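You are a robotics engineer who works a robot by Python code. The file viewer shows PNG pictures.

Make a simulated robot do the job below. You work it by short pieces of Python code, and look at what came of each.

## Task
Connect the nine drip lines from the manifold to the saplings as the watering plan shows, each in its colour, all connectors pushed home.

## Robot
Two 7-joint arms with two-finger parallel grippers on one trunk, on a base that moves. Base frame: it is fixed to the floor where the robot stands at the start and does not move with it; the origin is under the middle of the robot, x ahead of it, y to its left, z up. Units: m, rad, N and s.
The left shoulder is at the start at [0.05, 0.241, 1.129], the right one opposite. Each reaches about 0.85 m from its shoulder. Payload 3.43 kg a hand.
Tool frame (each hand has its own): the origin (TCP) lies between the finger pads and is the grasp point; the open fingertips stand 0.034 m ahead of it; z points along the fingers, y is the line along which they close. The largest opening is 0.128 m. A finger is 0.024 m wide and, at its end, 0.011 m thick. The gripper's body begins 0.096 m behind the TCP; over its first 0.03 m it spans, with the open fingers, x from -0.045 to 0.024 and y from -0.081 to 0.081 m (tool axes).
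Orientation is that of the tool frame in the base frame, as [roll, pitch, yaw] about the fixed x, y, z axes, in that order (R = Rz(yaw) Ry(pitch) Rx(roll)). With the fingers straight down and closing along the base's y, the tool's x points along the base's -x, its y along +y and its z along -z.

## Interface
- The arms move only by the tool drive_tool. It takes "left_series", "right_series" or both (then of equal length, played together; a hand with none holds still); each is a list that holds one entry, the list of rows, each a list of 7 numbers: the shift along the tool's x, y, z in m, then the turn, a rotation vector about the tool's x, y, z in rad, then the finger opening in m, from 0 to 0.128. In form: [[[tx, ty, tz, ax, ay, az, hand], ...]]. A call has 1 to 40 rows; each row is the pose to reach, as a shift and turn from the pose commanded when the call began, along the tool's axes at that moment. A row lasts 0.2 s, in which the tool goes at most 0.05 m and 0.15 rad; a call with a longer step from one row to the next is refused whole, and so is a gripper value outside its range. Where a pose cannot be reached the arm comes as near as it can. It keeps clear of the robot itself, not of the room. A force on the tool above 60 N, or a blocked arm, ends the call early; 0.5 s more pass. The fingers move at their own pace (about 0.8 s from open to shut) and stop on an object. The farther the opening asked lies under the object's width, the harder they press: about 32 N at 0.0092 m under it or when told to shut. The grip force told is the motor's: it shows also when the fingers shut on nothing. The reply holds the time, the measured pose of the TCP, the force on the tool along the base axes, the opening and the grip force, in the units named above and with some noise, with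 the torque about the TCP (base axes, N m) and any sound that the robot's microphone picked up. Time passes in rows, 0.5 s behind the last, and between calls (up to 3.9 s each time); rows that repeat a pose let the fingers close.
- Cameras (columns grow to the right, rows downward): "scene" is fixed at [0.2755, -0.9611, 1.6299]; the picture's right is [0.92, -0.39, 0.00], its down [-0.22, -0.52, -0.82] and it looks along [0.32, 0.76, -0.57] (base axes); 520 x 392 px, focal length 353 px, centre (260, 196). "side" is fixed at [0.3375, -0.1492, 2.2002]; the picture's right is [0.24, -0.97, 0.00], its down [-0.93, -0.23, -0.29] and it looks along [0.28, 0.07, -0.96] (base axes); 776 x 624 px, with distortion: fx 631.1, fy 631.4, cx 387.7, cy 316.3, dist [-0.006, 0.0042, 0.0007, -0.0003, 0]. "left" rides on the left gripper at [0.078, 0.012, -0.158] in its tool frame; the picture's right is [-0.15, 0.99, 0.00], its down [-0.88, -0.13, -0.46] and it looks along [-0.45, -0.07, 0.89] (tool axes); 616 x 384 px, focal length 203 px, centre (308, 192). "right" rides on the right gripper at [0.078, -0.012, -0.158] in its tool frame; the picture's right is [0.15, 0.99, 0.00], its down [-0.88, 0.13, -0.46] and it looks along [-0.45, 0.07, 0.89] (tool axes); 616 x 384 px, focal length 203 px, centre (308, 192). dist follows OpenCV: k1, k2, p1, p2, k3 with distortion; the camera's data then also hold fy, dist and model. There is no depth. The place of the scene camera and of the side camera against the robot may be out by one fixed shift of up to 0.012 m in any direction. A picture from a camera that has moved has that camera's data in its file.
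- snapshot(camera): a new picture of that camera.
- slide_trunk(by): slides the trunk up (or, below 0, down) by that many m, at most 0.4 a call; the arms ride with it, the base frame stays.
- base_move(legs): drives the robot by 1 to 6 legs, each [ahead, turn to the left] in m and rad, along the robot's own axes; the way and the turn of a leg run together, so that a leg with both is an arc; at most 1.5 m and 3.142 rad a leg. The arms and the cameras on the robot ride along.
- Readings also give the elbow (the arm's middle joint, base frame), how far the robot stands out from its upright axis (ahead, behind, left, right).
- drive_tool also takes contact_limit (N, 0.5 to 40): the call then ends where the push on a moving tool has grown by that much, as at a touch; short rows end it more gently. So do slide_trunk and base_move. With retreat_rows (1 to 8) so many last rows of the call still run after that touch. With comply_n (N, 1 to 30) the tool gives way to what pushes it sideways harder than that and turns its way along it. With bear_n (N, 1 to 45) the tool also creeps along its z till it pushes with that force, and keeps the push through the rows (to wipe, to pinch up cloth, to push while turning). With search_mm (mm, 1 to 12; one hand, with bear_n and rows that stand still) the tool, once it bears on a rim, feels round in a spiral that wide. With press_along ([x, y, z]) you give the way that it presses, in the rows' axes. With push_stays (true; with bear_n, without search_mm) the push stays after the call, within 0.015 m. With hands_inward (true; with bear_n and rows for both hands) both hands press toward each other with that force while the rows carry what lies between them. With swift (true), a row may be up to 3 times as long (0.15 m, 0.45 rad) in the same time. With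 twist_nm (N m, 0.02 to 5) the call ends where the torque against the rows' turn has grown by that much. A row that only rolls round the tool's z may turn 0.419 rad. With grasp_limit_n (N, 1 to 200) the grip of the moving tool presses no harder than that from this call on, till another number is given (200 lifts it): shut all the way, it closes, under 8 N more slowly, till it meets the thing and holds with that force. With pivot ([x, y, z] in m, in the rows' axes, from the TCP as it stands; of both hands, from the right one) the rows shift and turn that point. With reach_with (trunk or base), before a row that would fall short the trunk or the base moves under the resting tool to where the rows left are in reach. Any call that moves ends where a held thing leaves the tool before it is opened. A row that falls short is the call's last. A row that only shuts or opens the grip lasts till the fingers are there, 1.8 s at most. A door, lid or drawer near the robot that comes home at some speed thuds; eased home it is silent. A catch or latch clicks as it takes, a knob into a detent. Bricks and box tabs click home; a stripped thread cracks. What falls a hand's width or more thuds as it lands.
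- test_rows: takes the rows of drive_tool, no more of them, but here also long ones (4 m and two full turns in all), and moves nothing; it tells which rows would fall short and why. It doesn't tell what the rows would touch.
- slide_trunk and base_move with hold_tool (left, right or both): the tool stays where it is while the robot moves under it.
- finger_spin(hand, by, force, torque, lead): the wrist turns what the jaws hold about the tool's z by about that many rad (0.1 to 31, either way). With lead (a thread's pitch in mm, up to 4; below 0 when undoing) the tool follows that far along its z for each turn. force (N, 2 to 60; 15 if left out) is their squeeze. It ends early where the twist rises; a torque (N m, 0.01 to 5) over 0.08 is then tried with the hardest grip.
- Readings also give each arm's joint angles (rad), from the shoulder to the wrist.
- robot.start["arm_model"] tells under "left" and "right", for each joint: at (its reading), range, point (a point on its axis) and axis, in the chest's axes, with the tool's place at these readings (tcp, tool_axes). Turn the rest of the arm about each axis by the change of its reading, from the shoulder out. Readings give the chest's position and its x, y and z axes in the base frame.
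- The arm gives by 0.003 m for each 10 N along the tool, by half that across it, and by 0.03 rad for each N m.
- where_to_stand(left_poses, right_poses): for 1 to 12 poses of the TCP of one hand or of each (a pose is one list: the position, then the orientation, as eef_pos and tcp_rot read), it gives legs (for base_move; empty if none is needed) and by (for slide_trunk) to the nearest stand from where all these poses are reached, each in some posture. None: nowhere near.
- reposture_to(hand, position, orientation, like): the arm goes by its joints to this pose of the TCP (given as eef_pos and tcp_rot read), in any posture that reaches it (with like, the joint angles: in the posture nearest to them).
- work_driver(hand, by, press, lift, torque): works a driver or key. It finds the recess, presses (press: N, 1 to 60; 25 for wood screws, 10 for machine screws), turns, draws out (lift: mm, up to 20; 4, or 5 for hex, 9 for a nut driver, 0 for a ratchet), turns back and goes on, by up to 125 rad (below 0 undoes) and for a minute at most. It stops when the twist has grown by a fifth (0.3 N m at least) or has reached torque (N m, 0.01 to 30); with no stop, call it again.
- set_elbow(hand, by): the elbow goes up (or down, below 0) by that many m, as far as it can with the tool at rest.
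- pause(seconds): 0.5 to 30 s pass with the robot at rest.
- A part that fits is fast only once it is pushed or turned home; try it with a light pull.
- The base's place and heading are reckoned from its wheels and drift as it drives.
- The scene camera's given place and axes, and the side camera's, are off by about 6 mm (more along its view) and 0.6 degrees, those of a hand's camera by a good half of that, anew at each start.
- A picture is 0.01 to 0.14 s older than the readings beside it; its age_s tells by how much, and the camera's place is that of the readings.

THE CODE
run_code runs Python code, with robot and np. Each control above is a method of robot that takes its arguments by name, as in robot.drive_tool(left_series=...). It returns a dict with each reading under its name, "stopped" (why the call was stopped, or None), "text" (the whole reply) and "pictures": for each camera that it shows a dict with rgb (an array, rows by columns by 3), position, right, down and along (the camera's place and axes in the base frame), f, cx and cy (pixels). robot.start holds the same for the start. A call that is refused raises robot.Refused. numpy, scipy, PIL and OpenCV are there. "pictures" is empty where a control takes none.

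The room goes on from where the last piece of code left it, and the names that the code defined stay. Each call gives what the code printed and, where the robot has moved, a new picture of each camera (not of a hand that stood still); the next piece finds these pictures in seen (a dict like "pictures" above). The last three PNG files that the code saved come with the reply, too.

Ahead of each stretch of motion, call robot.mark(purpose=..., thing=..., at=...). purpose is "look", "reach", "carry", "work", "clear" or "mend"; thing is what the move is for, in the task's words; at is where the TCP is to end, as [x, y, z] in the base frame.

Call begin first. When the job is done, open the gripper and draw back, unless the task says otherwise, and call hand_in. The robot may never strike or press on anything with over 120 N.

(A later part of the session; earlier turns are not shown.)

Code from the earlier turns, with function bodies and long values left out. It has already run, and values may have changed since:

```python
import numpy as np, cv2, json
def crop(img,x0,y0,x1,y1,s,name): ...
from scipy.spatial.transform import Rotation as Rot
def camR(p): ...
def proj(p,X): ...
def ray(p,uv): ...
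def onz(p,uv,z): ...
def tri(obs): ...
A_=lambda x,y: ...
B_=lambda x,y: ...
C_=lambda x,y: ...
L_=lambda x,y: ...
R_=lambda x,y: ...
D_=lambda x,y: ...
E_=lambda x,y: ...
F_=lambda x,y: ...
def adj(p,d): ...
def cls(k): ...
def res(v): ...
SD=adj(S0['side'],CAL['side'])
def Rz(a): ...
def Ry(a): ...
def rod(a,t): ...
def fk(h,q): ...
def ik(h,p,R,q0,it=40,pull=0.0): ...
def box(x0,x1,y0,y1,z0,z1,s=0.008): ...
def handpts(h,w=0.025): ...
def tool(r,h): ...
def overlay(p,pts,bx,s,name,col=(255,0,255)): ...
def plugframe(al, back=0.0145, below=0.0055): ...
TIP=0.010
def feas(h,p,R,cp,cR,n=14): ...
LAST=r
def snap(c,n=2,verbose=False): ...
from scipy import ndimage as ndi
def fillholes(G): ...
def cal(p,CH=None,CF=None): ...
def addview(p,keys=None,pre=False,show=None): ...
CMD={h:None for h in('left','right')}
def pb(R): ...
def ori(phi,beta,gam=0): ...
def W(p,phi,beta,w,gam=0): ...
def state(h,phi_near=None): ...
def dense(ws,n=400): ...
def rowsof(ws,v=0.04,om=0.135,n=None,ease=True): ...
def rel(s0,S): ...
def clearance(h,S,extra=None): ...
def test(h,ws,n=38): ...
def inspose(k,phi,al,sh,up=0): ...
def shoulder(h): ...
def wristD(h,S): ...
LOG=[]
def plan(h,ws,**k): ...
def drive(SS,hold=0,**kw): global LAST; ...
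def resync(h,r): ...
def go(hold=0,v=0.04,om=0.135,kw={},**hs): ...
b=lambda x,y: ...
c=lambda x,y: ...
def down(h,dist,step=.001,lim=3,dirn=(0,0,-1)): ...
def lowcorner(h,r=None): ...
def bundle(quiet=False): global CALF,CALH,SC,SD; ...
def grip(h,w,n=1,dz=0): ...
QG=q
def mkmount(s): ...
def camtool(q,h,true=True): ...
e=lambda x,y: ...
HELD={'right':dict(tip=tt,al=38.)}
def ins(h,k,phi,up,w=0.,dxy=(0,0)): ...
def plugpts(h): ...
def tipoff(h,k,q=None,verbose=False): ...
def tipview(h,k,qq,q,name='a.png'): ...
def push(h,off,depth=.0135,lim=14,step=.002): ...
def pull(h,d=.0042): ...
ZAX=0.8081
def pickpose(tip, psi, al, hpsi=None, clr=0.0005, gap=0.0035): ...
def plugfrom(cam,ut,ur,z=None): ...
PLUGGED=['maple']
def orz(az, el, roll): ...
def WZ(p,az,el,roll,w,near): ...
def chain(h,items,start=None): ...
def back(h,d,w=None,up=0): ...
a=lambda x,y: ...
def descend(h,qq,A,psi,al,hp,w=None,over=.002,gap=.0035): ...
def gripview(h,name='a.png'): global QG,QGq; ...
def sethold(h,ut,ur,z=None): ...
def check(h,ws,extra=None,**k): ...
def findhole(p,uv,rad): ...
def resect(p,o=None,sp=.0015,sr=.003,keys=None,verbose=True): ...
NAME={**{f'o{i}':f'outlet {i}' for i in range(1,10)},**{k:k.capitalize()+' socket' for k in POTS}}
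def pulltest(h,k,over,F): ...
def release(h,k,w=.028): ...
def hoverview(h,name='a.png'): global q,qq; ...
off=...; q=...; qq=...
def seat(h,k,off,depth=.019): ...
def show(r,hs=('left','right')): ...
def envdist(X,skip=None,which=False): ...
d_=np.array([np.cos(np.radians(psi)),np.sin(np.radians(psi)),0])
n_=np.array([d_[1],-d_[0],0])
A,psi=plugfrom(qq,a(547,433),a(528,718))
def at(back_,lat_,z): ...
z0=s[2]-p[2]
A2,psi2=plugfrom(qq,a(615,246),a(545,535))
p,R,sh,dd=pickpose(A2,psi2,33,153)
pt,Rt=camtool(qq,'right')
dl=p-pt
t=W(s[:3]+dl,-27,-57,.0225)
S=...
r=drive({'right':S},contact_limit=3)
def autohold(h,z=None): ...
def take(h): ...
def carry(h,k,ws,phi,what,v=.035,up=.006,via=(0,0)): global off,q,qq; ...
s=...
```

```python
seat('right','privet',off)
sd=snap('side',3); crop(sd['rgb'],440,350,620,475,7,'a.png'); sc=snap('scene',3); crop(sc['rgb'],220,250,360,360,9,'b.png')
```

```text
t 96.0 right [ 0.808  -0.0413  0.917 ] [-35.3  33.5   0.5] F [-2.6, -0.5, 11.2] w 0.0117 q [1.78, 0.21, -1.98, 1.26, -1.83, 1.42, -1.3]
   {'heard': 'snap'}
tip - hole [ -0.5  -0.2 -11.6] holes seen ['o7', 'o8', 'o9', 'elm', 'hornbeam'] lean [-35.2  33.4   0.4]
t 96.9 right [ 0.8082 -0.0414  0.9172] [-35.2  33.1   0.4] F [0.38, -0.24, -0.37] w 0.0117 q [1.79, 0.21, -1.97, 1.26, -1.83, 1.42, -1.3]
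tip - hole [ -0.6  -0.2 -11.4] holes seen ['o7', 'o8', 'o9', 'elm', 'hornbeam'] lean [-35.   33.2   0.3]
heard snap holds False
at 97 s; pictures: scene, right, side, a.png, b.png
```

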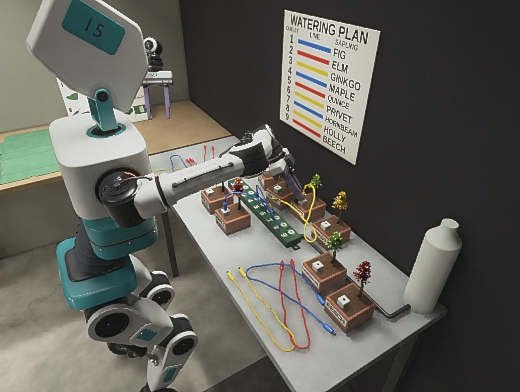

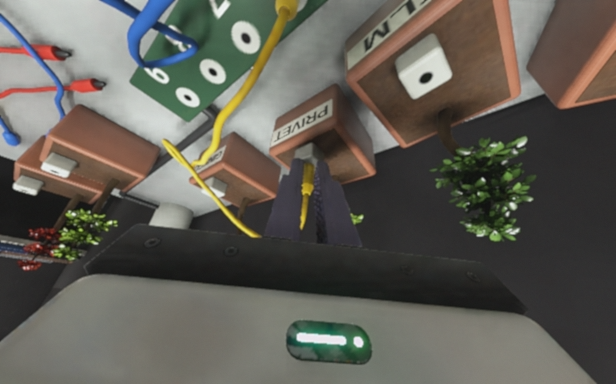

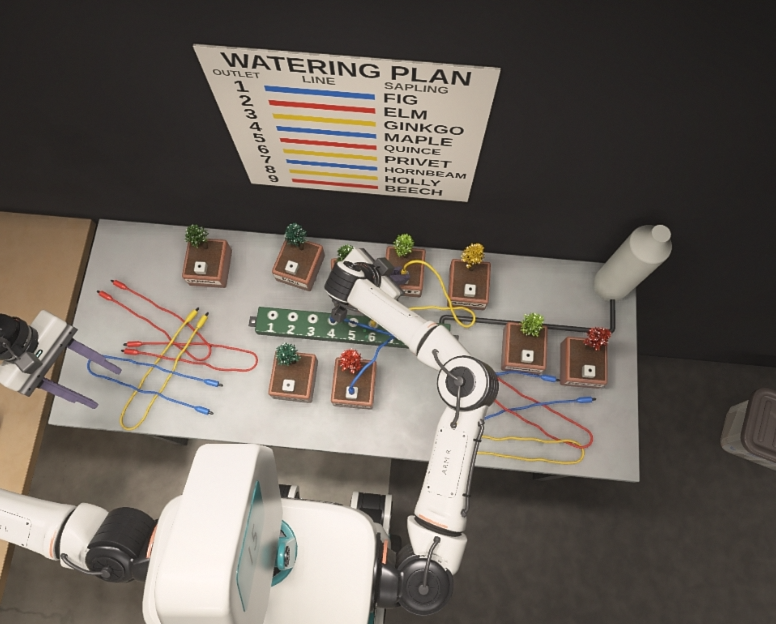

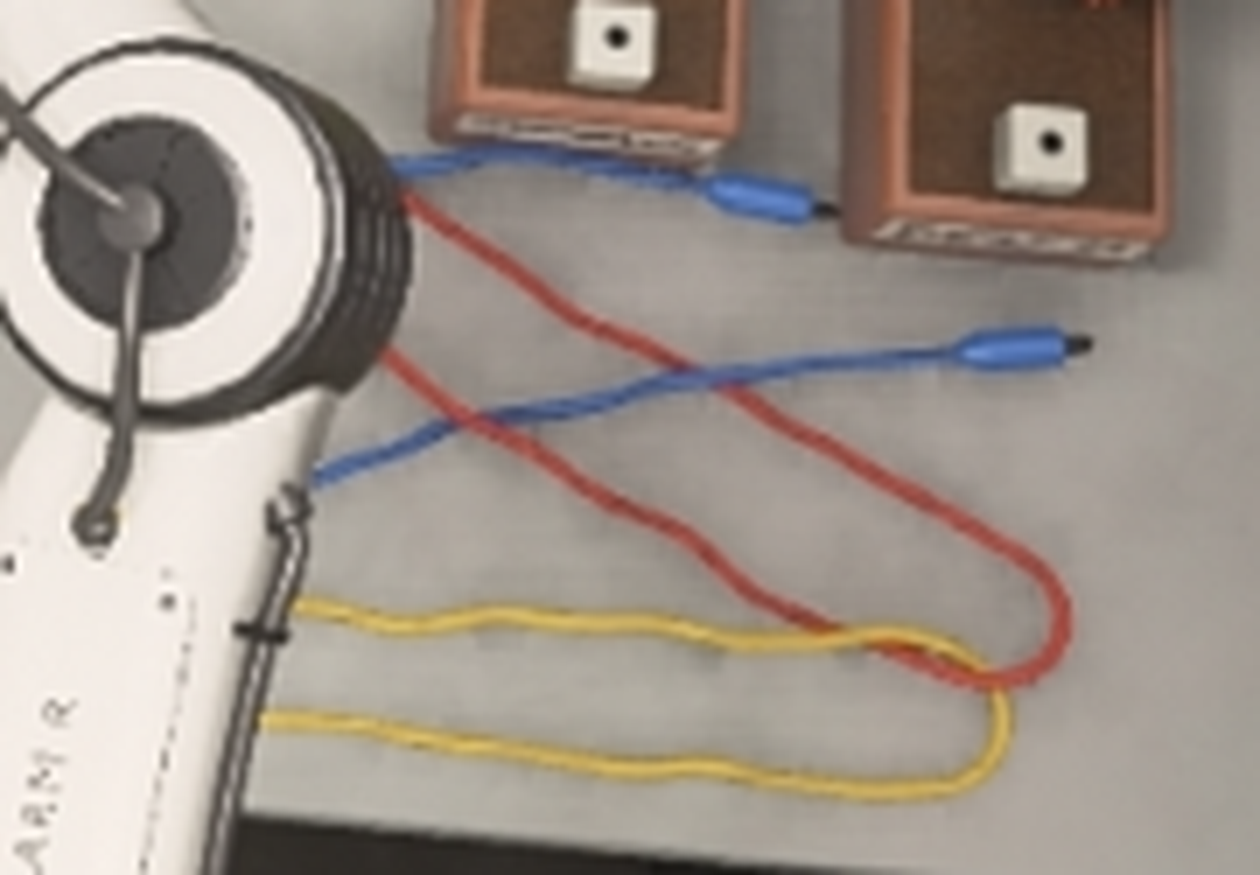

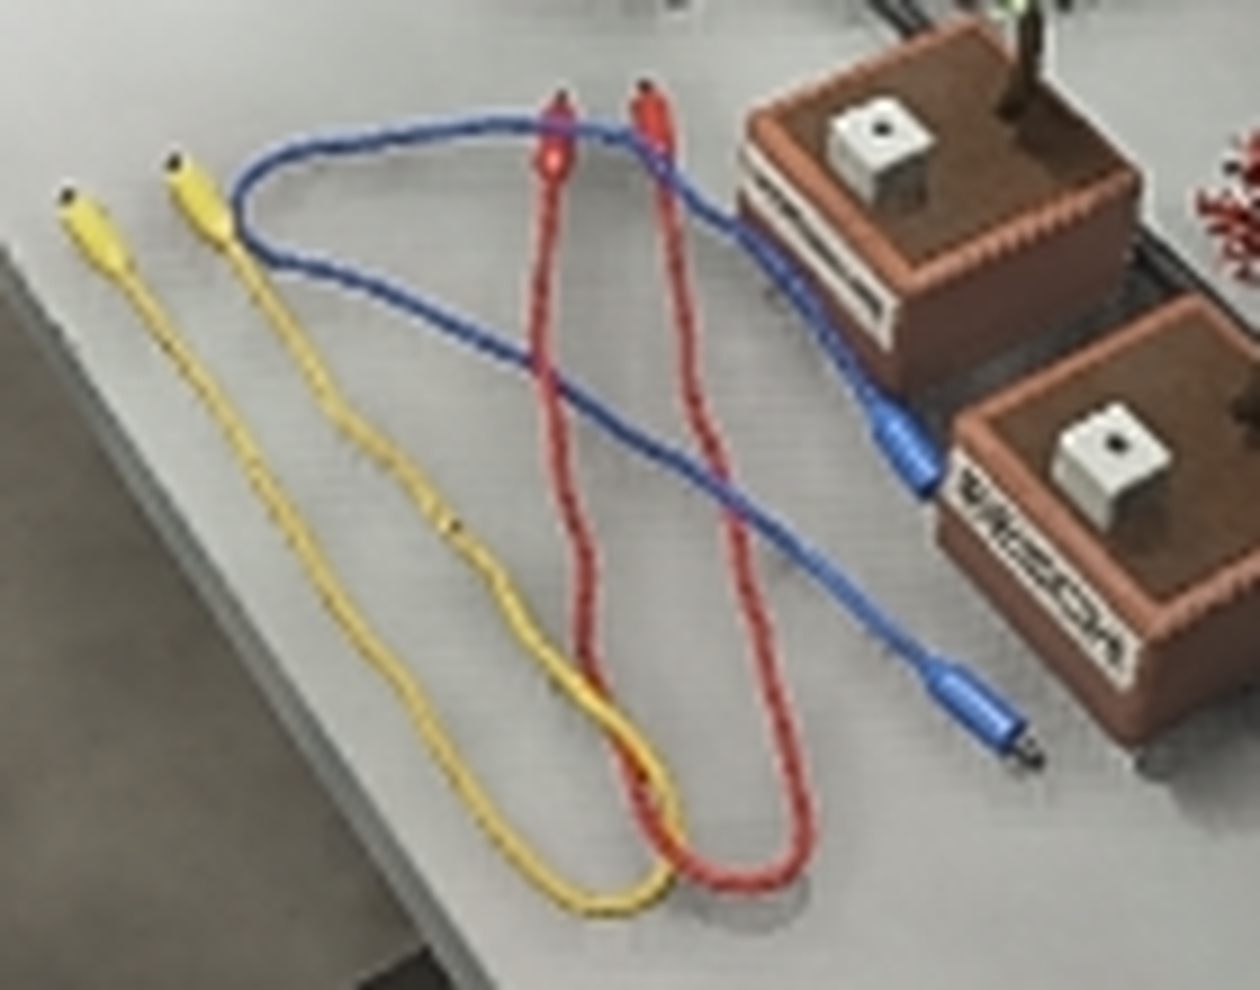

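```python
r=pull('right',.002); o3,qq,q=tipoff('right','privet')
if r['right_mean force'][2]<-1.2 and o3[2]<-.009: PLUGGED.append('privet')
print(PLUGGED)
A,psi=plugfrom(SD,(440+1093/7,350+344/7),(440+950/7,350+354/7))
for al in(30,36):
  for hp in(psi,psi+8,psi+16):
    p,R,sh,dd=pickpose(A,psi,al,hp); w=W(p,hp-180,al-90,.026); print(al,round(hp),p,clearance('right',[w]),wristD('right',[w]))
HP=psi+9; AL=30; p,R,sh,dd=pickpose(A,psi,AL,HP); SKIP='privet'
w1=chain('right',[back('right',.035,.026,.01),W([.77,-.04,1.03],-42,22,.026),W([.68,-.2,1.08],-110,0,.026),W([.63,-.38,1.05],-190,-22,.026),W([p[0]-.005,p[1]-.01,.93],HP-180-360+360*0,-50,.026)[:3].tolist()+[HP-180,-50,0,.026],W(p+[0,0,.035],HP-180,AL-90,.026)])
print(np.array(w1)); check('right',w1)
```

```text
t 97.8 right [ 0.8084 -0.0415  0.9173] [-35.2  32.8   0.3] F [-0.29, 0.23, -4.75] w 0.0117 q [1.79, 0.21, -1.97, 1.26, -1.83, 1.42, -1.3]
tip - hole [ -0.6  -0.2 -11.4] holes seen ['o7', 'o8', 'o9', 'elm', 'hornbeam'] lean [-35.   33.    0.3]
['maple', 'o4', 'o6', 'privet']
plug [ 0.6729 -0.5329  0.8076] -71.8 len 0.0462
30 -72 [ 0.6576 -0.4864  0.8284] (-0.0012, 'p_beech', 0) (np.float64(0.394), np.float64(0.394))
30 -64 [ 0.6549 -0.4875  0.8284] (0.0015, 'p_beech', 0) (np.float64(0.372), np.float64(0.372))
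30 -56 [ 0.6523 -0.489   0.8284] (0.001, 'p_beech', 0) (np.float64(0.353), np.float64(0.353))
36 -72 [ 0.6579 -0.4872  0.8307] (-0.0014, 'p_beech', 0) (np.float64(0.391), np.float64(0.391))
36 -64 [ 0.6552 -0.4883  0.8307] (0.001, 'p_beech', 0) (np.float64(0.37), np.float64(0.37))
36 -56 [ 0.6528 -0.4897  0.8307] (0.001, 'p_beech', 0) (np.float64(0.352), np.float64(0.352))
[[   0.7939   -0.0326    0.9561  -35.       33.0405    0.        0.026 ]
 [   0.77     -0.04      1.03    -42.       22.        0.        0.026 ]
 [   0.68     -0.2       1.08   -110.        0.        0.        0.026 ]
 [   0.63     -0.38      1.05   -190.      -22.        0.        0.026 ]
 [   0.6495   -0.4977    0.93   -242.8058  -50.        0.        0.026 ]
 [   0.6545   -0.4877    0.8634 -242.8058  -60.        0.        0.026 ]]
right rows 35 wristD (np.float64(0.333), np.float64(0.526)) clear (0.0017, 'p_beech', 34) | right hand would fall short: row 28, 29, 30, 31, 32, 33, 34, 35 (row 28: joint 7 at its end (1 is at the shoulder); short by 0.007 m and 2.042 rad; another posture of the arm reaches the last pose; with reach_with the robot looks for a place from which the rows are in reach)
at 98 s; pictures: scene, side
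```

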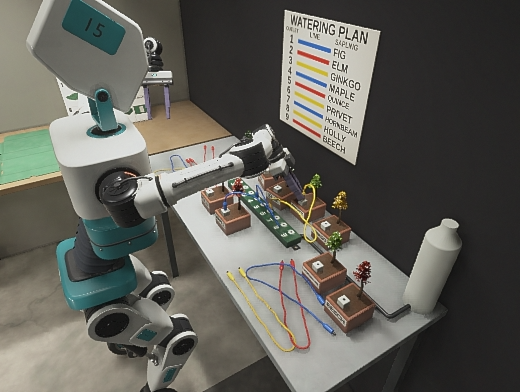

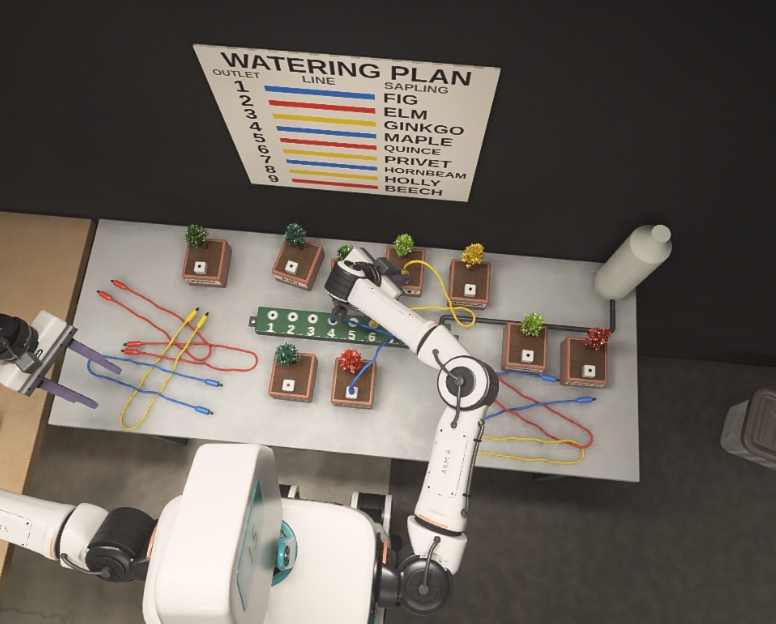

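```python
HP=-64; p,R,sh,dd=pickpose(A,psi,AL,HP); p=p+[-.002,-.001,0]; F=HP-180
c1=[back('right',.035,.026,.01),W([.77,-.04,1.03],-45,22,.026),W([.70,-.2,1.06],-125,12,.026),W([.66,-.36,1.04],-205,0,.024),W([.645,-.47,.98],F,-30,.022),W(p+[-.012,-.005,.085],F,-55,.022),W(p+[-.005,-.002,.04],F,-60,.022)]
c2=[back('right',.035,.026,.01),W([.77,-.04,1.03],-30,22,.026),W([.68,-.2,1.06],20,12,.026),W([.64,-.36,1.04],80,0,.024),W([.64,-.47,.98],F+360,-30,.022),W(p+[-.012,-.005,.085],F+360,-55,.022),W(p+[-.005,-.002,.04],F+360,-60,.022)]
for c in(c1,c2): check('right',c)
C=np.array(LAST['chest axes']).T; cp=np.array(LAST['chest position'])
def simq(h,ws,q0=None):
    q_=np.array(LAST[h+'_joint angles']) if q0 is None else q0; out=[]
    C=np.array(LAST['chest axes']).T; cp=np.array(LAST['chest position'])
    for x in plan(h,ws):
        q_,e=ik(h,C.T@(x[:3]-cp),C.T@ori(*x[3:6]),q_,pull=.03); out.append(np.r_[q_,e])
    return np.array(out)
print(simq('right',c1)[::4].round(2))
```

```text
right rows 38 wristD (np.float64(0.332), np.float64(0.531)) clear (0.0113, 'p_beech', 37) | right hand would fall short: row 28, 29, 30, 31, 32, 33, 34, 35, 36, 37, 38 (row 28: joint 7 at its end (1 is at the shoulder); short by 0.006 m and 1.99 rad; another posture of the arm reaches the last pose; with reach_with the robot looks for a place from which the rows are in reach)
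right rows 31 wristD (np.float64(0.331), np.float64(0.514)) clear (0.0113, 'p_beech', 30) | right hand would fall short: row 14, 15, 16, 17, 18, 19, 20, 21, 22, 23, 24, 25, 26, 27, 28, 29, 30, 31 (row 14: joint 7 at its end (1 is at the shoulder); short by 0.009 m and 0.052 rad; another posture of the arm reaches the last pose; with reach_with the robot looks for a place from which the rows are in reach)
[[ 1.81  0.21 -1.96  1.27 -1.81  1.46 -1.3   0.  ]
 [ 1.96  0.24 -1.8   1.17 -1.51  1.71 -1.26  0.  ]
 [ 2.02  0.36 -1.83  1.21 -1.35  1.83 -0.82  0.  ]
 [ 2.08  0.54 -1.91  1.28 -1.23  1.86 -0.4   0.  ]
 [ 2.16  0.74 -1.98  1.37 -1.16  1.84  0.02  0.  ]
 [ 2.23  0.94 -2.04  1.46 -1.16  1.8   0.44  0.  ]
 [ 2.31  1.16 -2.08  1.57 -1.28  1.77  0.87  0.  ]
 [ 2.35  1.37 -2.08  1.74 -1.56  1.76  1.31  0.  ]
 [ 2.23  1.5  -2.13  2.01 -2.09  1.73  1.69  0.  ]
 [ 1.83  1.37 -2.31  2.08 -2.67  1.67  2.18  0.  ]]
at 98 s; pictures: scene, side
```

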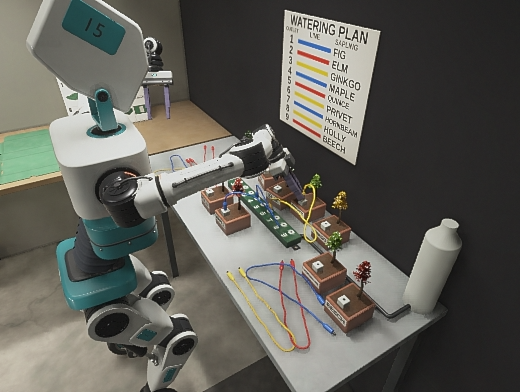

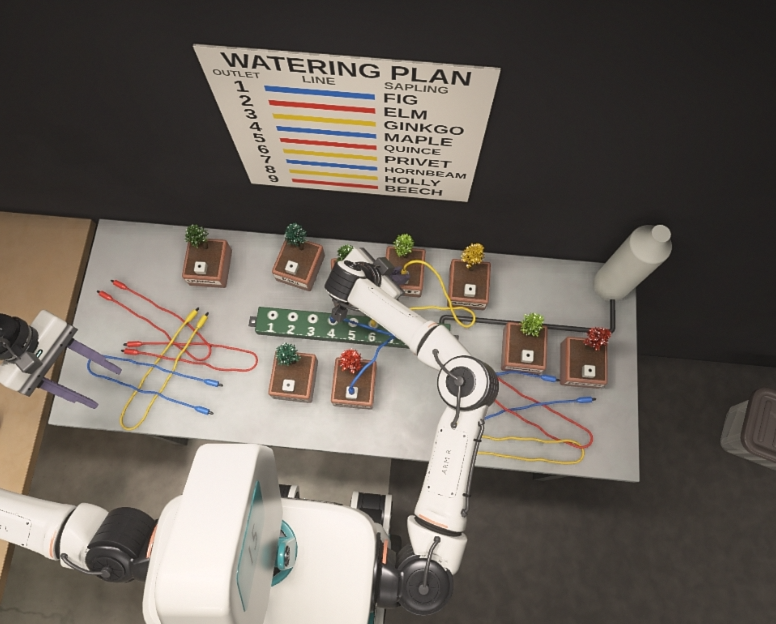

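```python
def rel(s0,S):
    Ra=ori(*s0[3:6]); out=[]; prev=np.zeros(3)
    for x in S:
        v=Rot.from_matrix(Ra.T@ori(*x[3:6])).as_rotvec(); n=np.linalg.norm(v)
        if n>1e-6:
            v2=v*(n-2*np.pi)/n
            if np.linalg.norm(v2-prev)<np.linalg.norm(v-prev): v=v2
        prev=v; out.append([*map(float,Ra.T@(x[:3]-s0[:3])),*map(float,v),float(np.clip(x[6],0,.128))])
    return out
check('right',c1)
c3=[back('right',.035,.026,.01),W([.77,-.04,1.03],-45,22,.026),W([.70,-.22,1.06],-125,5,.026),W([.655,-.40,1.02],-205,-22,.024),W(p+[-.012,-.005,.095],F,-50,.022),W(p+[-.005,-.002,.04],F,-60,.022)]
check('right',c3); S=plan('right',c3); rr=np.array(rel(state('right'),S)); print(np.linalg.norm(np.diff(rr[:,3:6],axis=0),axis=1).max())
```

```text
right rows 38 wristD (np.float64(0.332), np.float64(0.531)) clear (0.0113, 'p_beech', 37) | every row is in reach
right rows 35 wristD (np.float64(0.335), np.float64(0.531)) clear (0.0113, 'p_beech', 34) | every row is in reach
0.22674102300923174
at 98 s; pictures: scene, side
```

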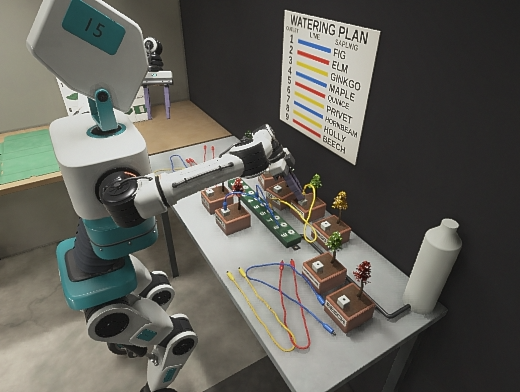

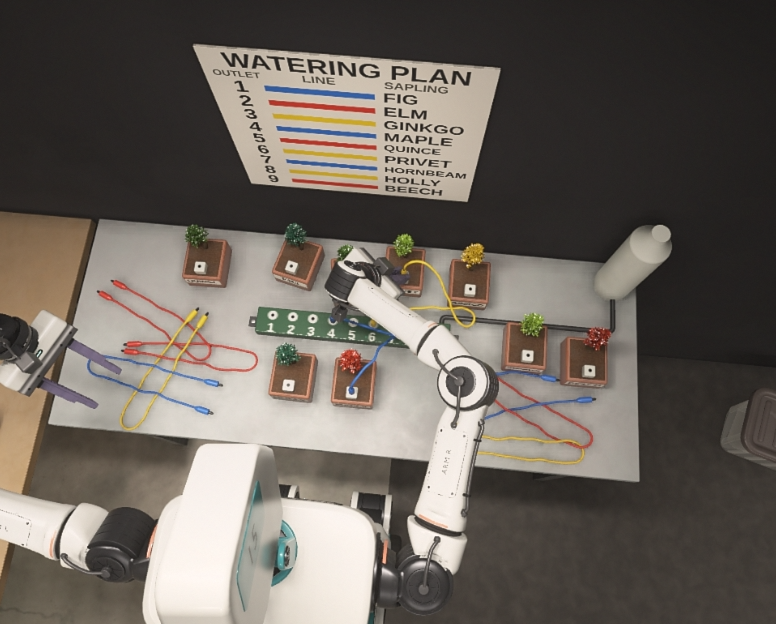

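```python
def drive(SS,hold=0,**kw):
    global LAST
    n=max(len(S) for S in SS.values())+hold
    SS={h:np.vstack([S]+[S[-1:]]*(n-len(S))) for h,S in SS.items()}
    i=0; m=40 if n<=40 else (n+1)//2
    while i<n:
        j=min(n,i+m)
        try: r=robot.drive_tool(**{h+'_series':[rel(state(h),S[i:j])] for h,S in SS.items()},**kw)
        except robot.Refused as e:
            print('refused',e)
            if m<=20: raise
            m=min(20,(n-i+1)//2); continue
        LAST=r; LOG.append({k:v for k,v in r.items() if k!='pictures'})
        for h,S in SS.items(): CMD[h]=S[j-1].copy()
        if r['stopped'] or 'short' in r['text'] or any(k in kw for k in('bear_n','comply_n')):
            for h,S in SS.items(): resync(h,r)
            break
        i=j
    return r
release('right','privet',.026)
robot.mark(purpose='reach',thing='blue drip line in the right heap',at=p.tolist())
r=go(right=c3); SKIP=None
hoverview('right')
```

```text
released 0.0272 [0.1, 0.3, -0.2] None
t 106.5 right [ 0.6477 -0.4881  0.8698] [115.7 -59.9  -0.8] F [-0.4, 0.4, 0.6] w 0.0229 q [1.71, 1.35, -2.23, 2.06, -2.71, 1.68, 2.21]
holes ['hornbeam', 'beech']
at 106 s; pictures: scene, right, side, a.png
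```

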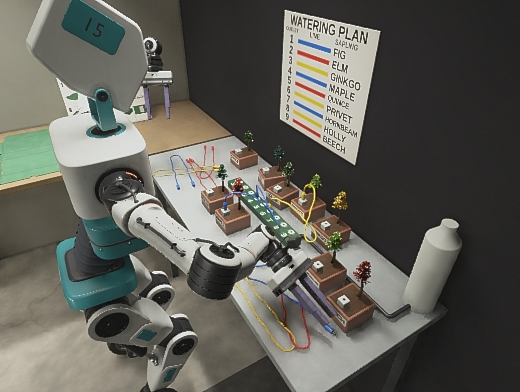

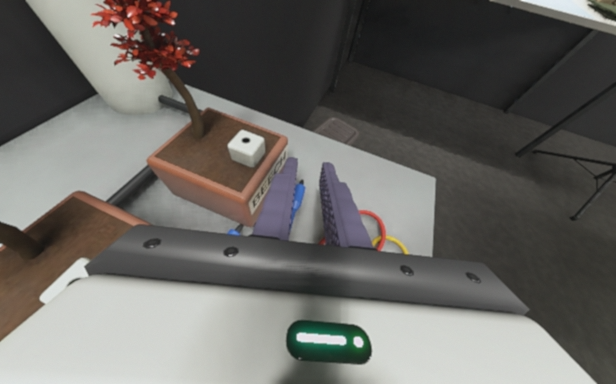

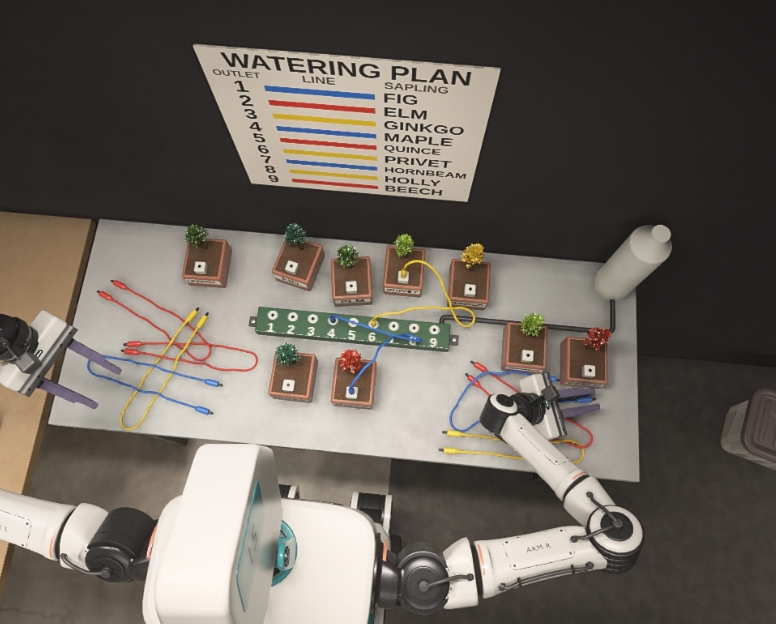

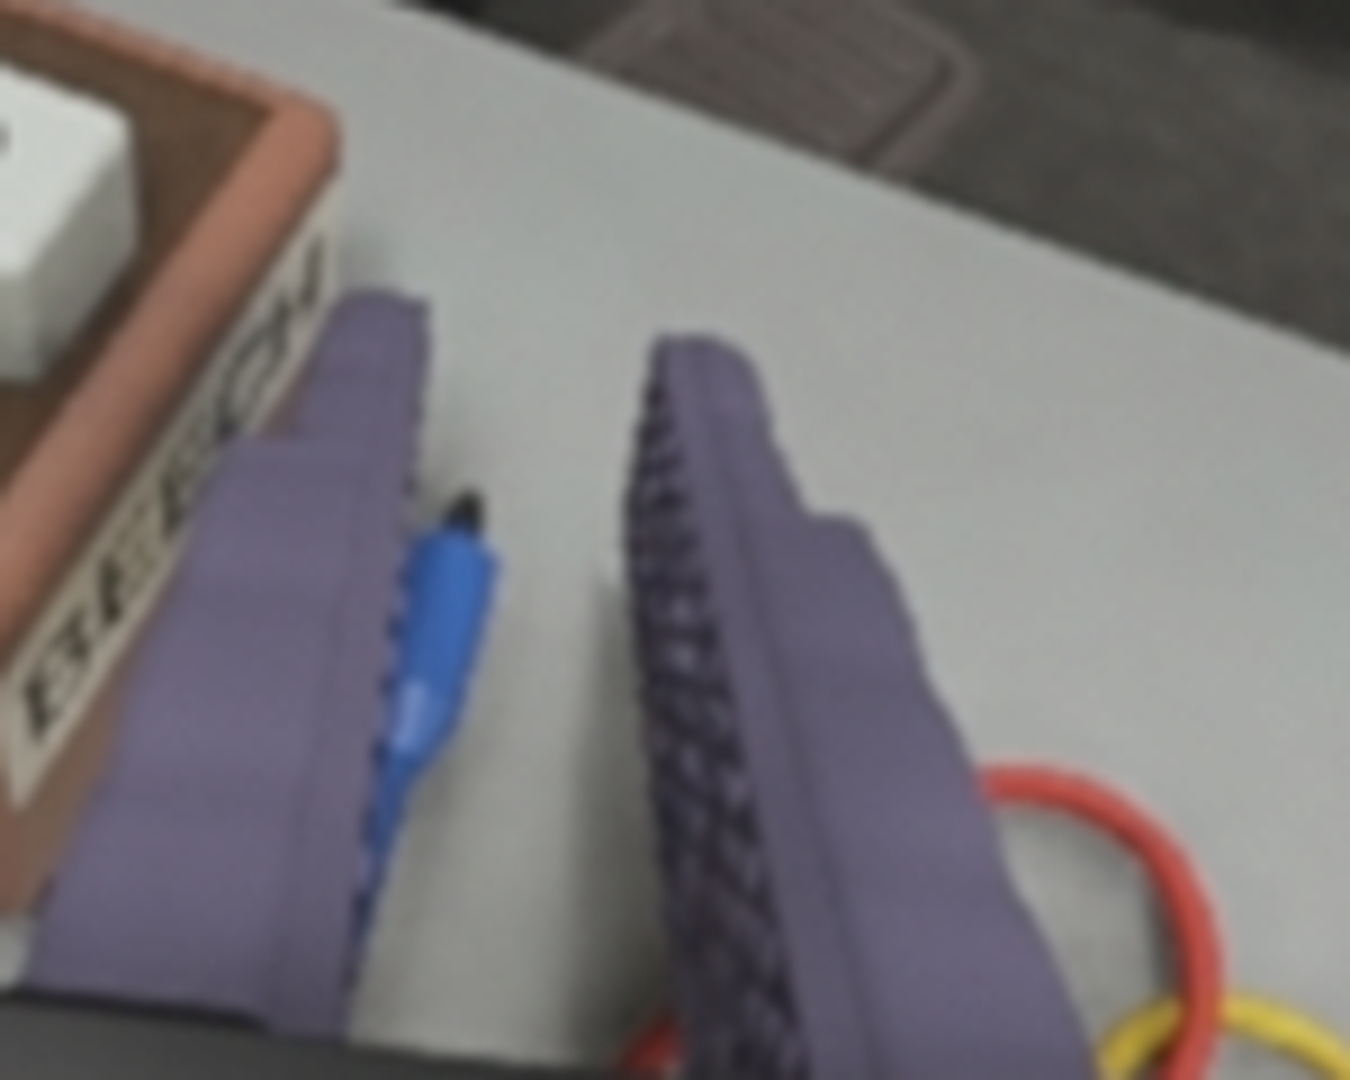

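```python
A,psi=plugfrom(qq,a(470,490),a(400,762))
d_=np.array([np.cos(np.radians(-65)),np.sin(np.radians(-65)),0]); nl=np.array([-d_[1],d_[0],0])
g=A-.0275*np.array([np.cos(np.radians(psi)),np.sin(np.radians(psi)),0])
for u in(a(340,150),a(170,405),a(0,650)): c=onz(qq,u,.859); print((c-g)@d_,(c-g)@nl)
if descend('right',qq,A-nl*.002,psi,30,-65,w=.022):
    print(take('right'))
```

```text
plug [ 0.6735 -0.534   0.8076] -69.7 len 0.0443
0.03451909219456845 0.01910269145413635
-0.006178233490992058 0.03035808174142645
-0.03785230669898961 0.03968228702860231
target [ 0.6531 -0.4896  0.8284] shift [  7.   -0.5 -41.4] clear (0.0056, 'p_beech', 0)
t 109.6 right [ 0.6555 -0.4898  0.8271] [114.6 -60.   -0.5] F [-0.3, 0.2, 0.9] w 0.0229 q [1.59, 1.25, -2.23, 1.94, -2.71, 1.62, 2.32]
  STOP stopped in row 12 (right hand): the force on the tool changed by as much as was asked; the
t 110.4 right [ 0.6554 -0.4898  0.8271] [114.6 -60.   -0.5] F [0.16, -0.07, 0.09] w 0.0112 q [1.59, 1.25, -2.23, 1.94, -2.71, 1.62, 2.33]
C1 [ 0.6657 -0.5112  0.8003] [114.7 -60.1  -0.6] ['beech']
tip [ 0.0057 -0.0004  0.0501] planned [0.0069 0.     0.0525] al 29.9 gap 0.0008
False
at 110 s; pictures: scene, right, side, g.png
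```

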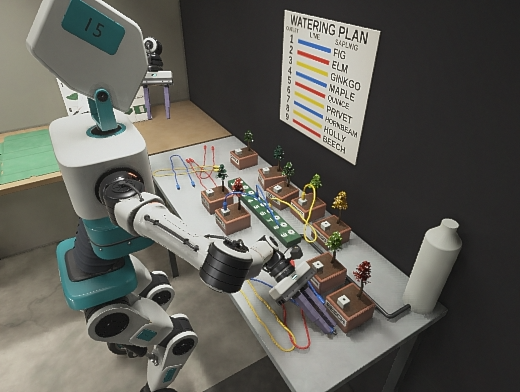

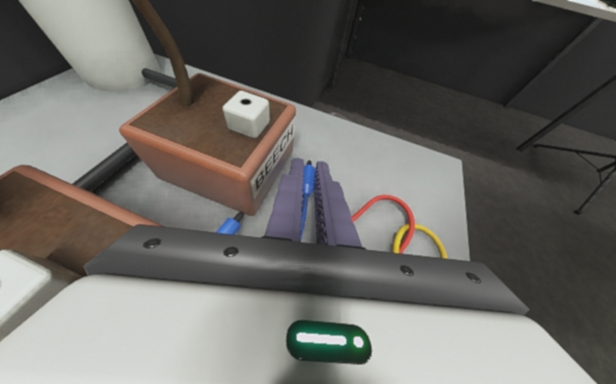

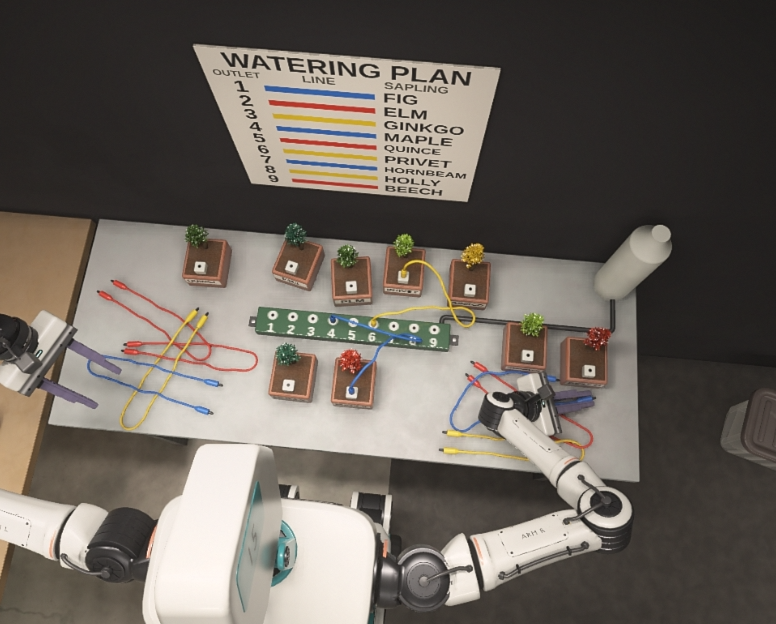

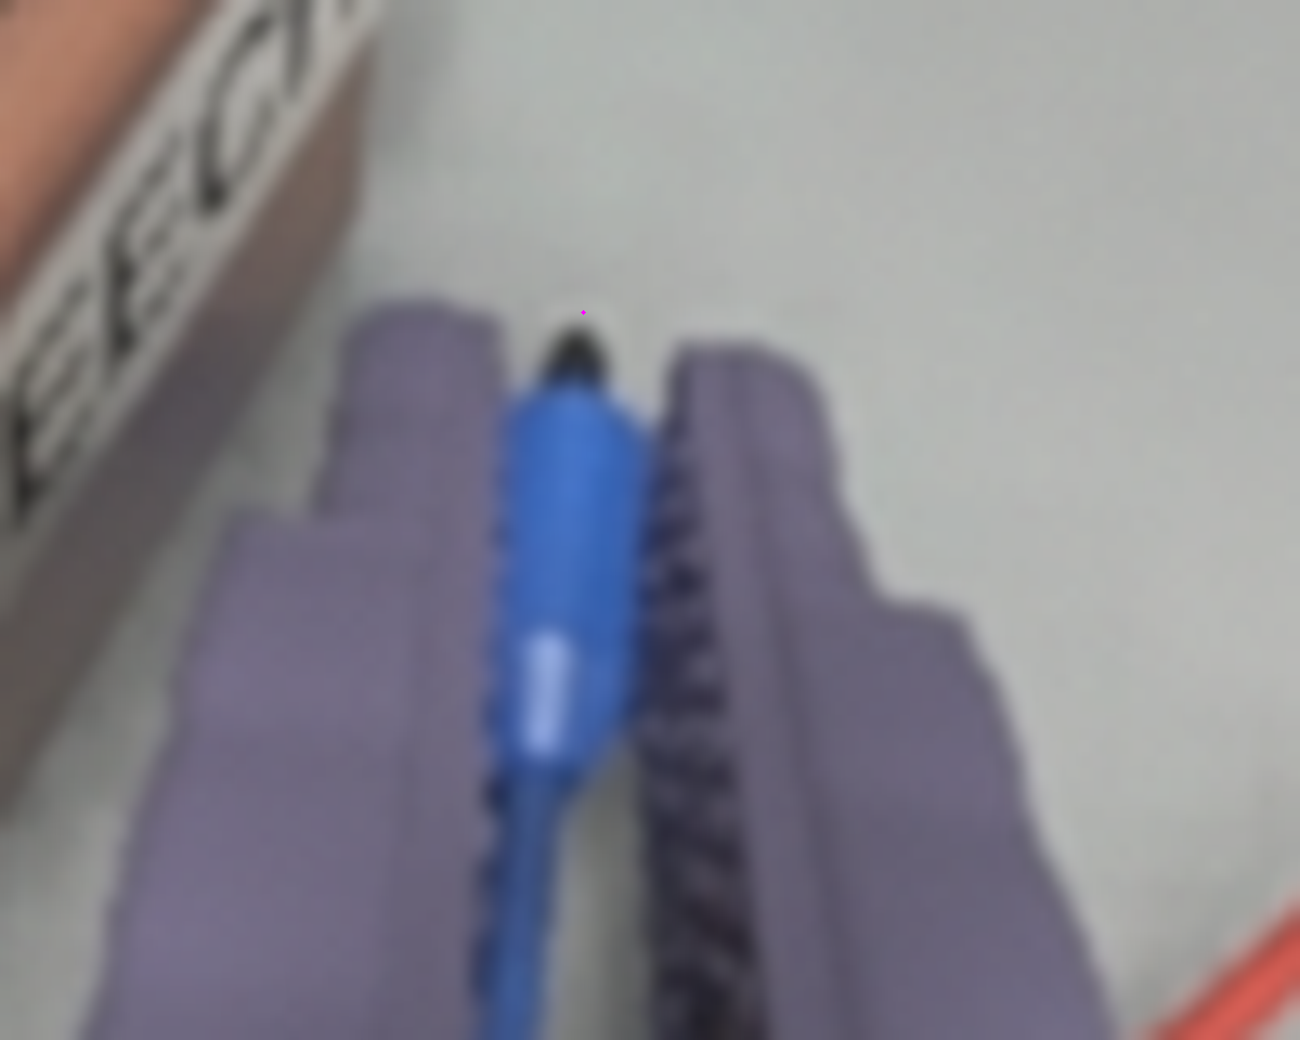

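```python
HELD['right']=dict(tip=np.array([.0057,-.0005,.0502]),al=29.9)
s=state('right'); F=s[3]
w2=[W(s[:3]+[-.012,.015,.015],F,-58,0),W([.615,-.40,.865],F-3,-48,0),W([.60,-.31,.90],F-8,-30,0),W([.61,-.24,.95],F-12,-10,0)]
if check('right',w2,extra=plugpts('right')):
    robot.mark(purpose='carry',thing='blue drip line to outlet 7',at=ins('right','o7',98,-.01)[:3].tolist())
    r=go(right=w2,v=.025)
crop(snap('scene')['rgb'],205,210,375,365,7,'a.png')
```

```text
right rows 10 wristD (np.float64(0.311), np.float64(0.363)) clear (0.0138, 'p_beech', 0) | every row is in reach
t 113.7 right [ 0.6111 -0.2404  0.9518] [102.7  -9.7  -0.1] F [-0.2, 0.8, 0.3] w 0.0112 q [1.8, 1.08, -1.67, 2.03, -1.54, 1.75, 2.43]
at 114 s; pictures: scene, right, side, a.png
```

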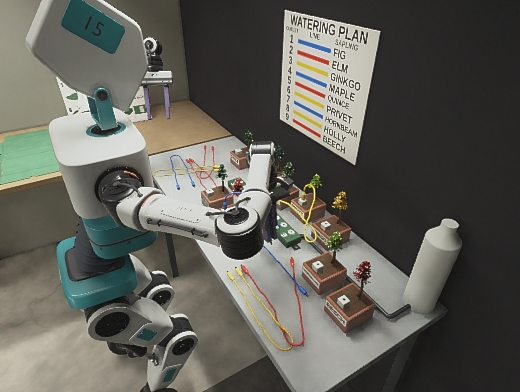

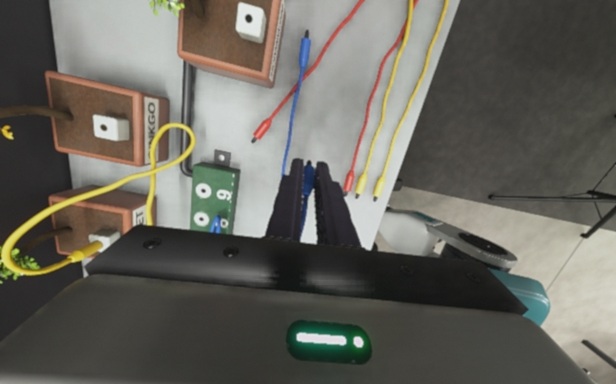

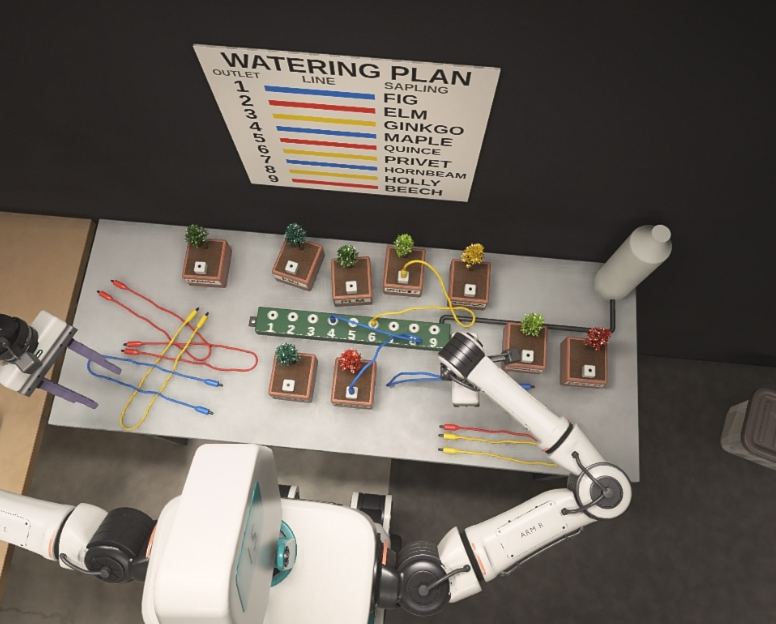

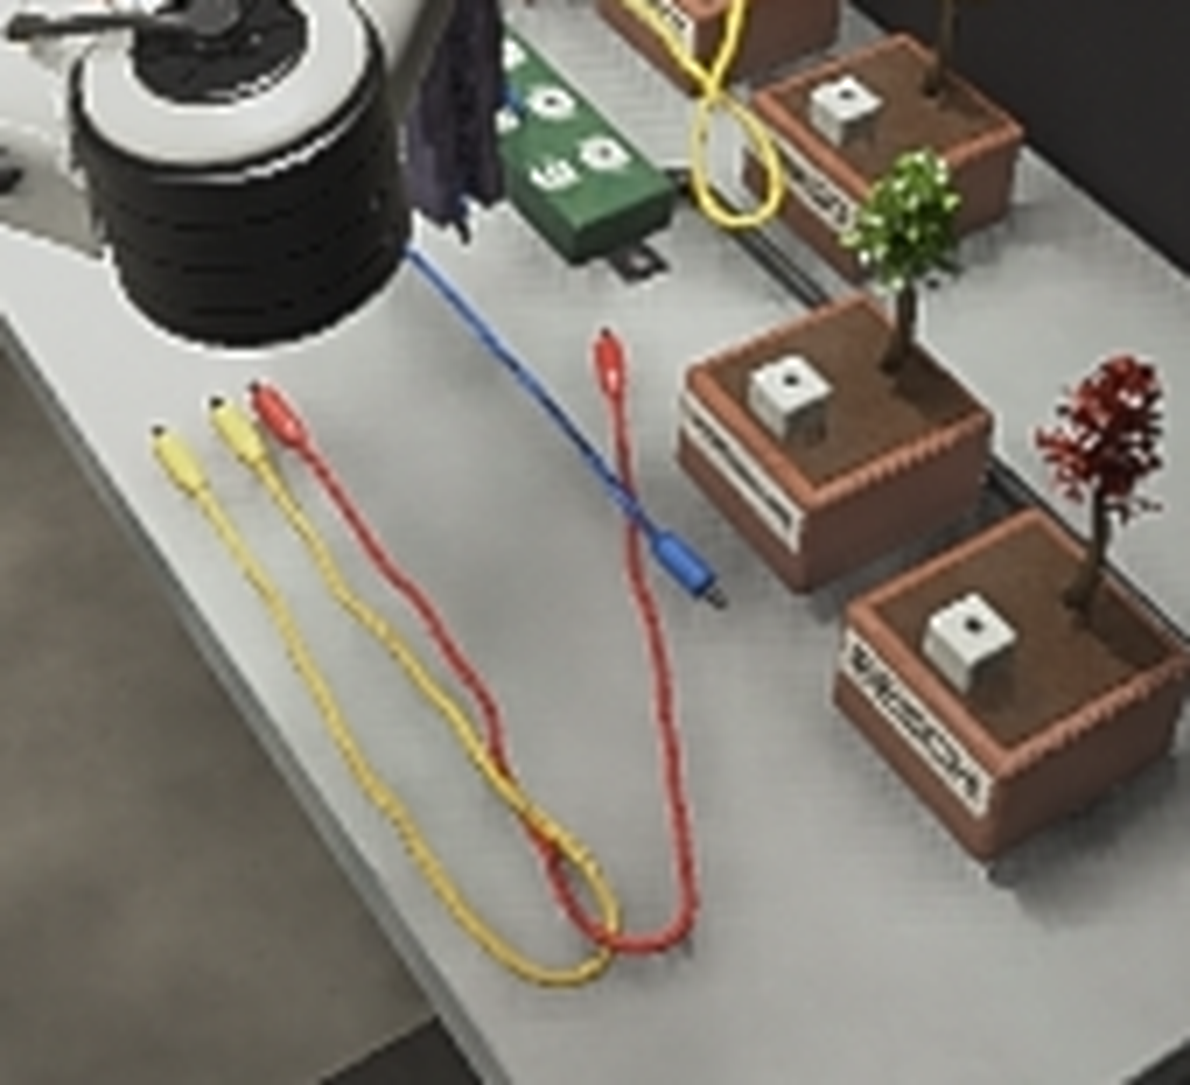

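```python
carry('right','o7',[W([.665,-.17,.99],99,10,0),ins('right','o7',98,.10,dxy=(.002,-.018))],98,'blue drip line',v=.03,via=(.006,0))
```

```text
right rows 10 wristD (np.float64(0.367), np.float64(0.497)) clear (0.006, 'manifold', 9) | every row is in reach
right rows 11 wristD (np.float64(0.367), np.float64(0.497)) clear (-0.0071, 'manifold', 10) | every row is in reach
t 117.1 right [ 0.7232 -0.0778  0.8813] [98.2 30.  -0.1] F [-1.3, -0.3, 2.0] w 0.0112 q [1.48, 0.78, -1.56, 1.41, -1.18, 1.22, 2.1]
tip - hole [-1.4  1.   5.1] holes seen ['o7', 'o9', 'elm'] lean [98.3 30.1 -0.3]
at 118 s; pictures: scene, right, side, a.png
```

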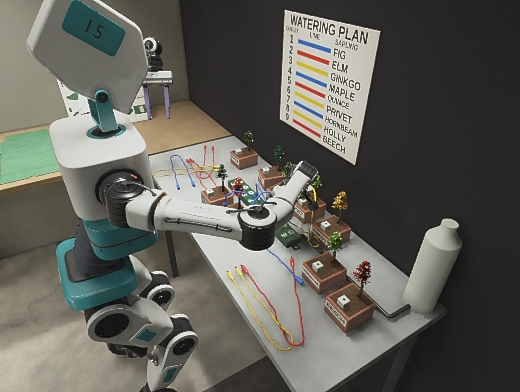

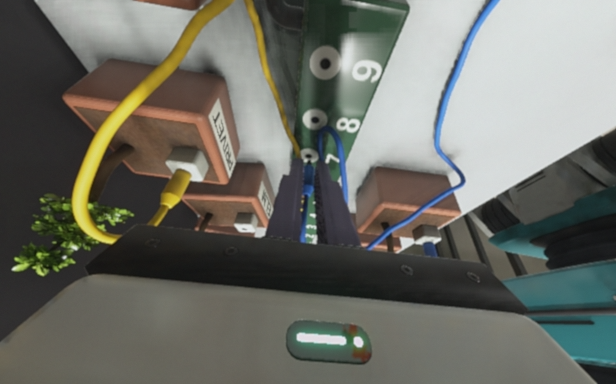

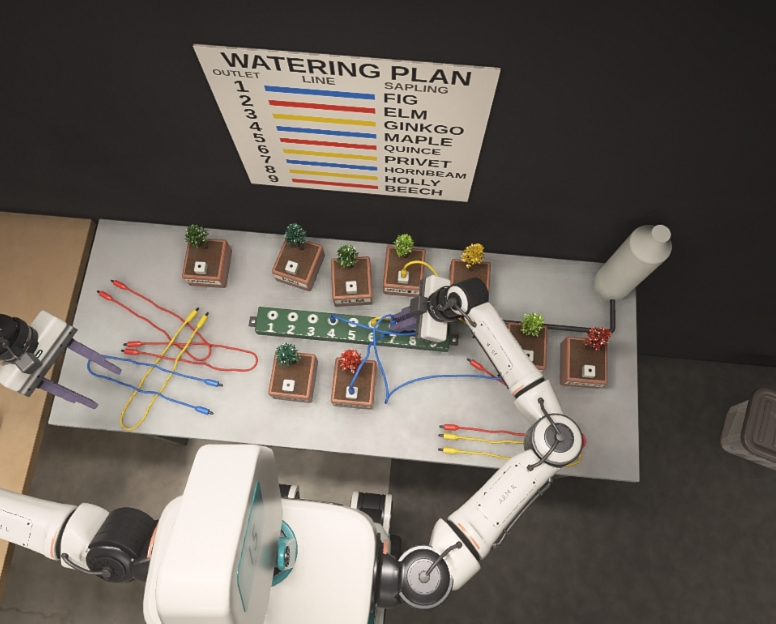

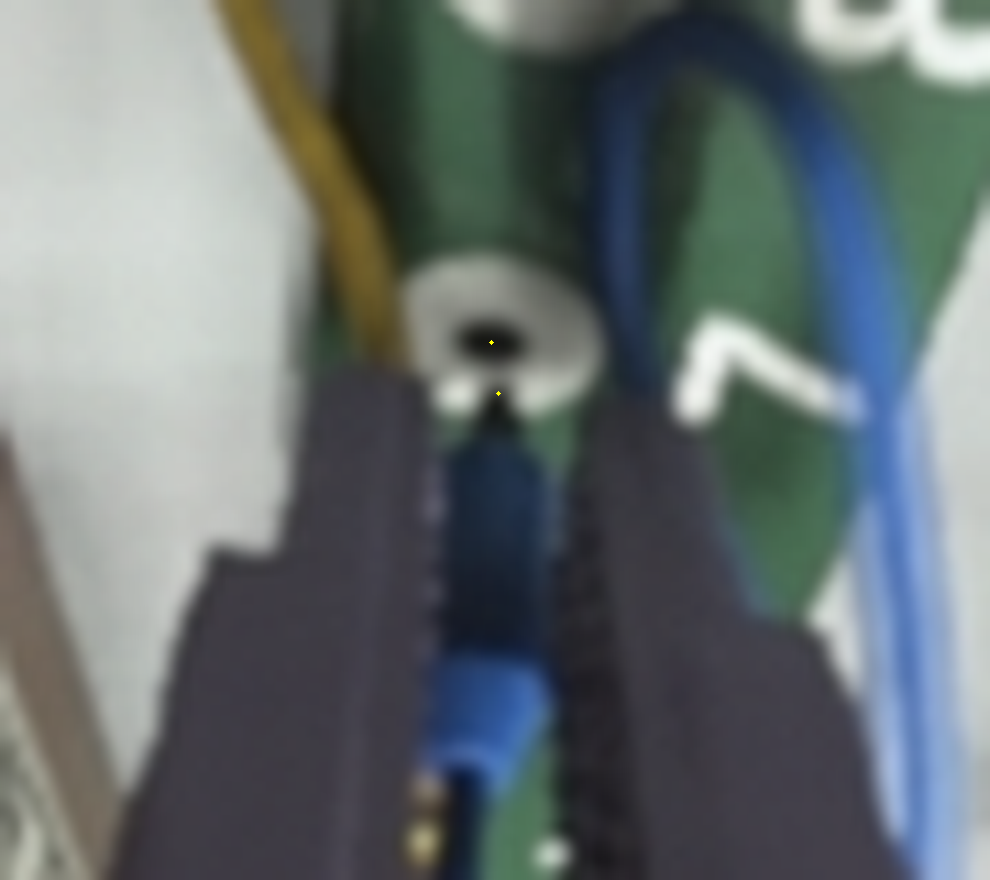

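```python
robot.mark(purpose='mend',thing='slack lines under the fingertips at outlet 7',at=ins('right','o7',98,.065)[:3].tolist())
r=go(right=chain('right',[ins('right','o7',98,.065,dxy=(-.004,0))]),v=.025)
off,qq,q=tipoff('right','o7'); crop(q['rgb'],230,20,400,220,6,'a.png')
sd=snap('side',3); crop(sd['rgb'],350,285,450,365,11,'b.png'); lf=snap('left',2); crop(lf['rgb'],20,0,160,90,9,'c.png')
```

```text
t 119.0 right [ 0.7198 -0.0778  0.9413] [98.2 29.9 -0. ] F [0.3, 0.0, -0.4] w 0.0112 q [1.58, 0.8, -1.52, 1.43, -1.15, 1.32, 2.17]
tip - hole [-4.4  0.1 65.3] holes seen ['o7', 'o9', 'elm'] lean [98.1 29.8 -0.2]
at 119 s; pictures: scene, right, side, a.png, b.png, c.png
```

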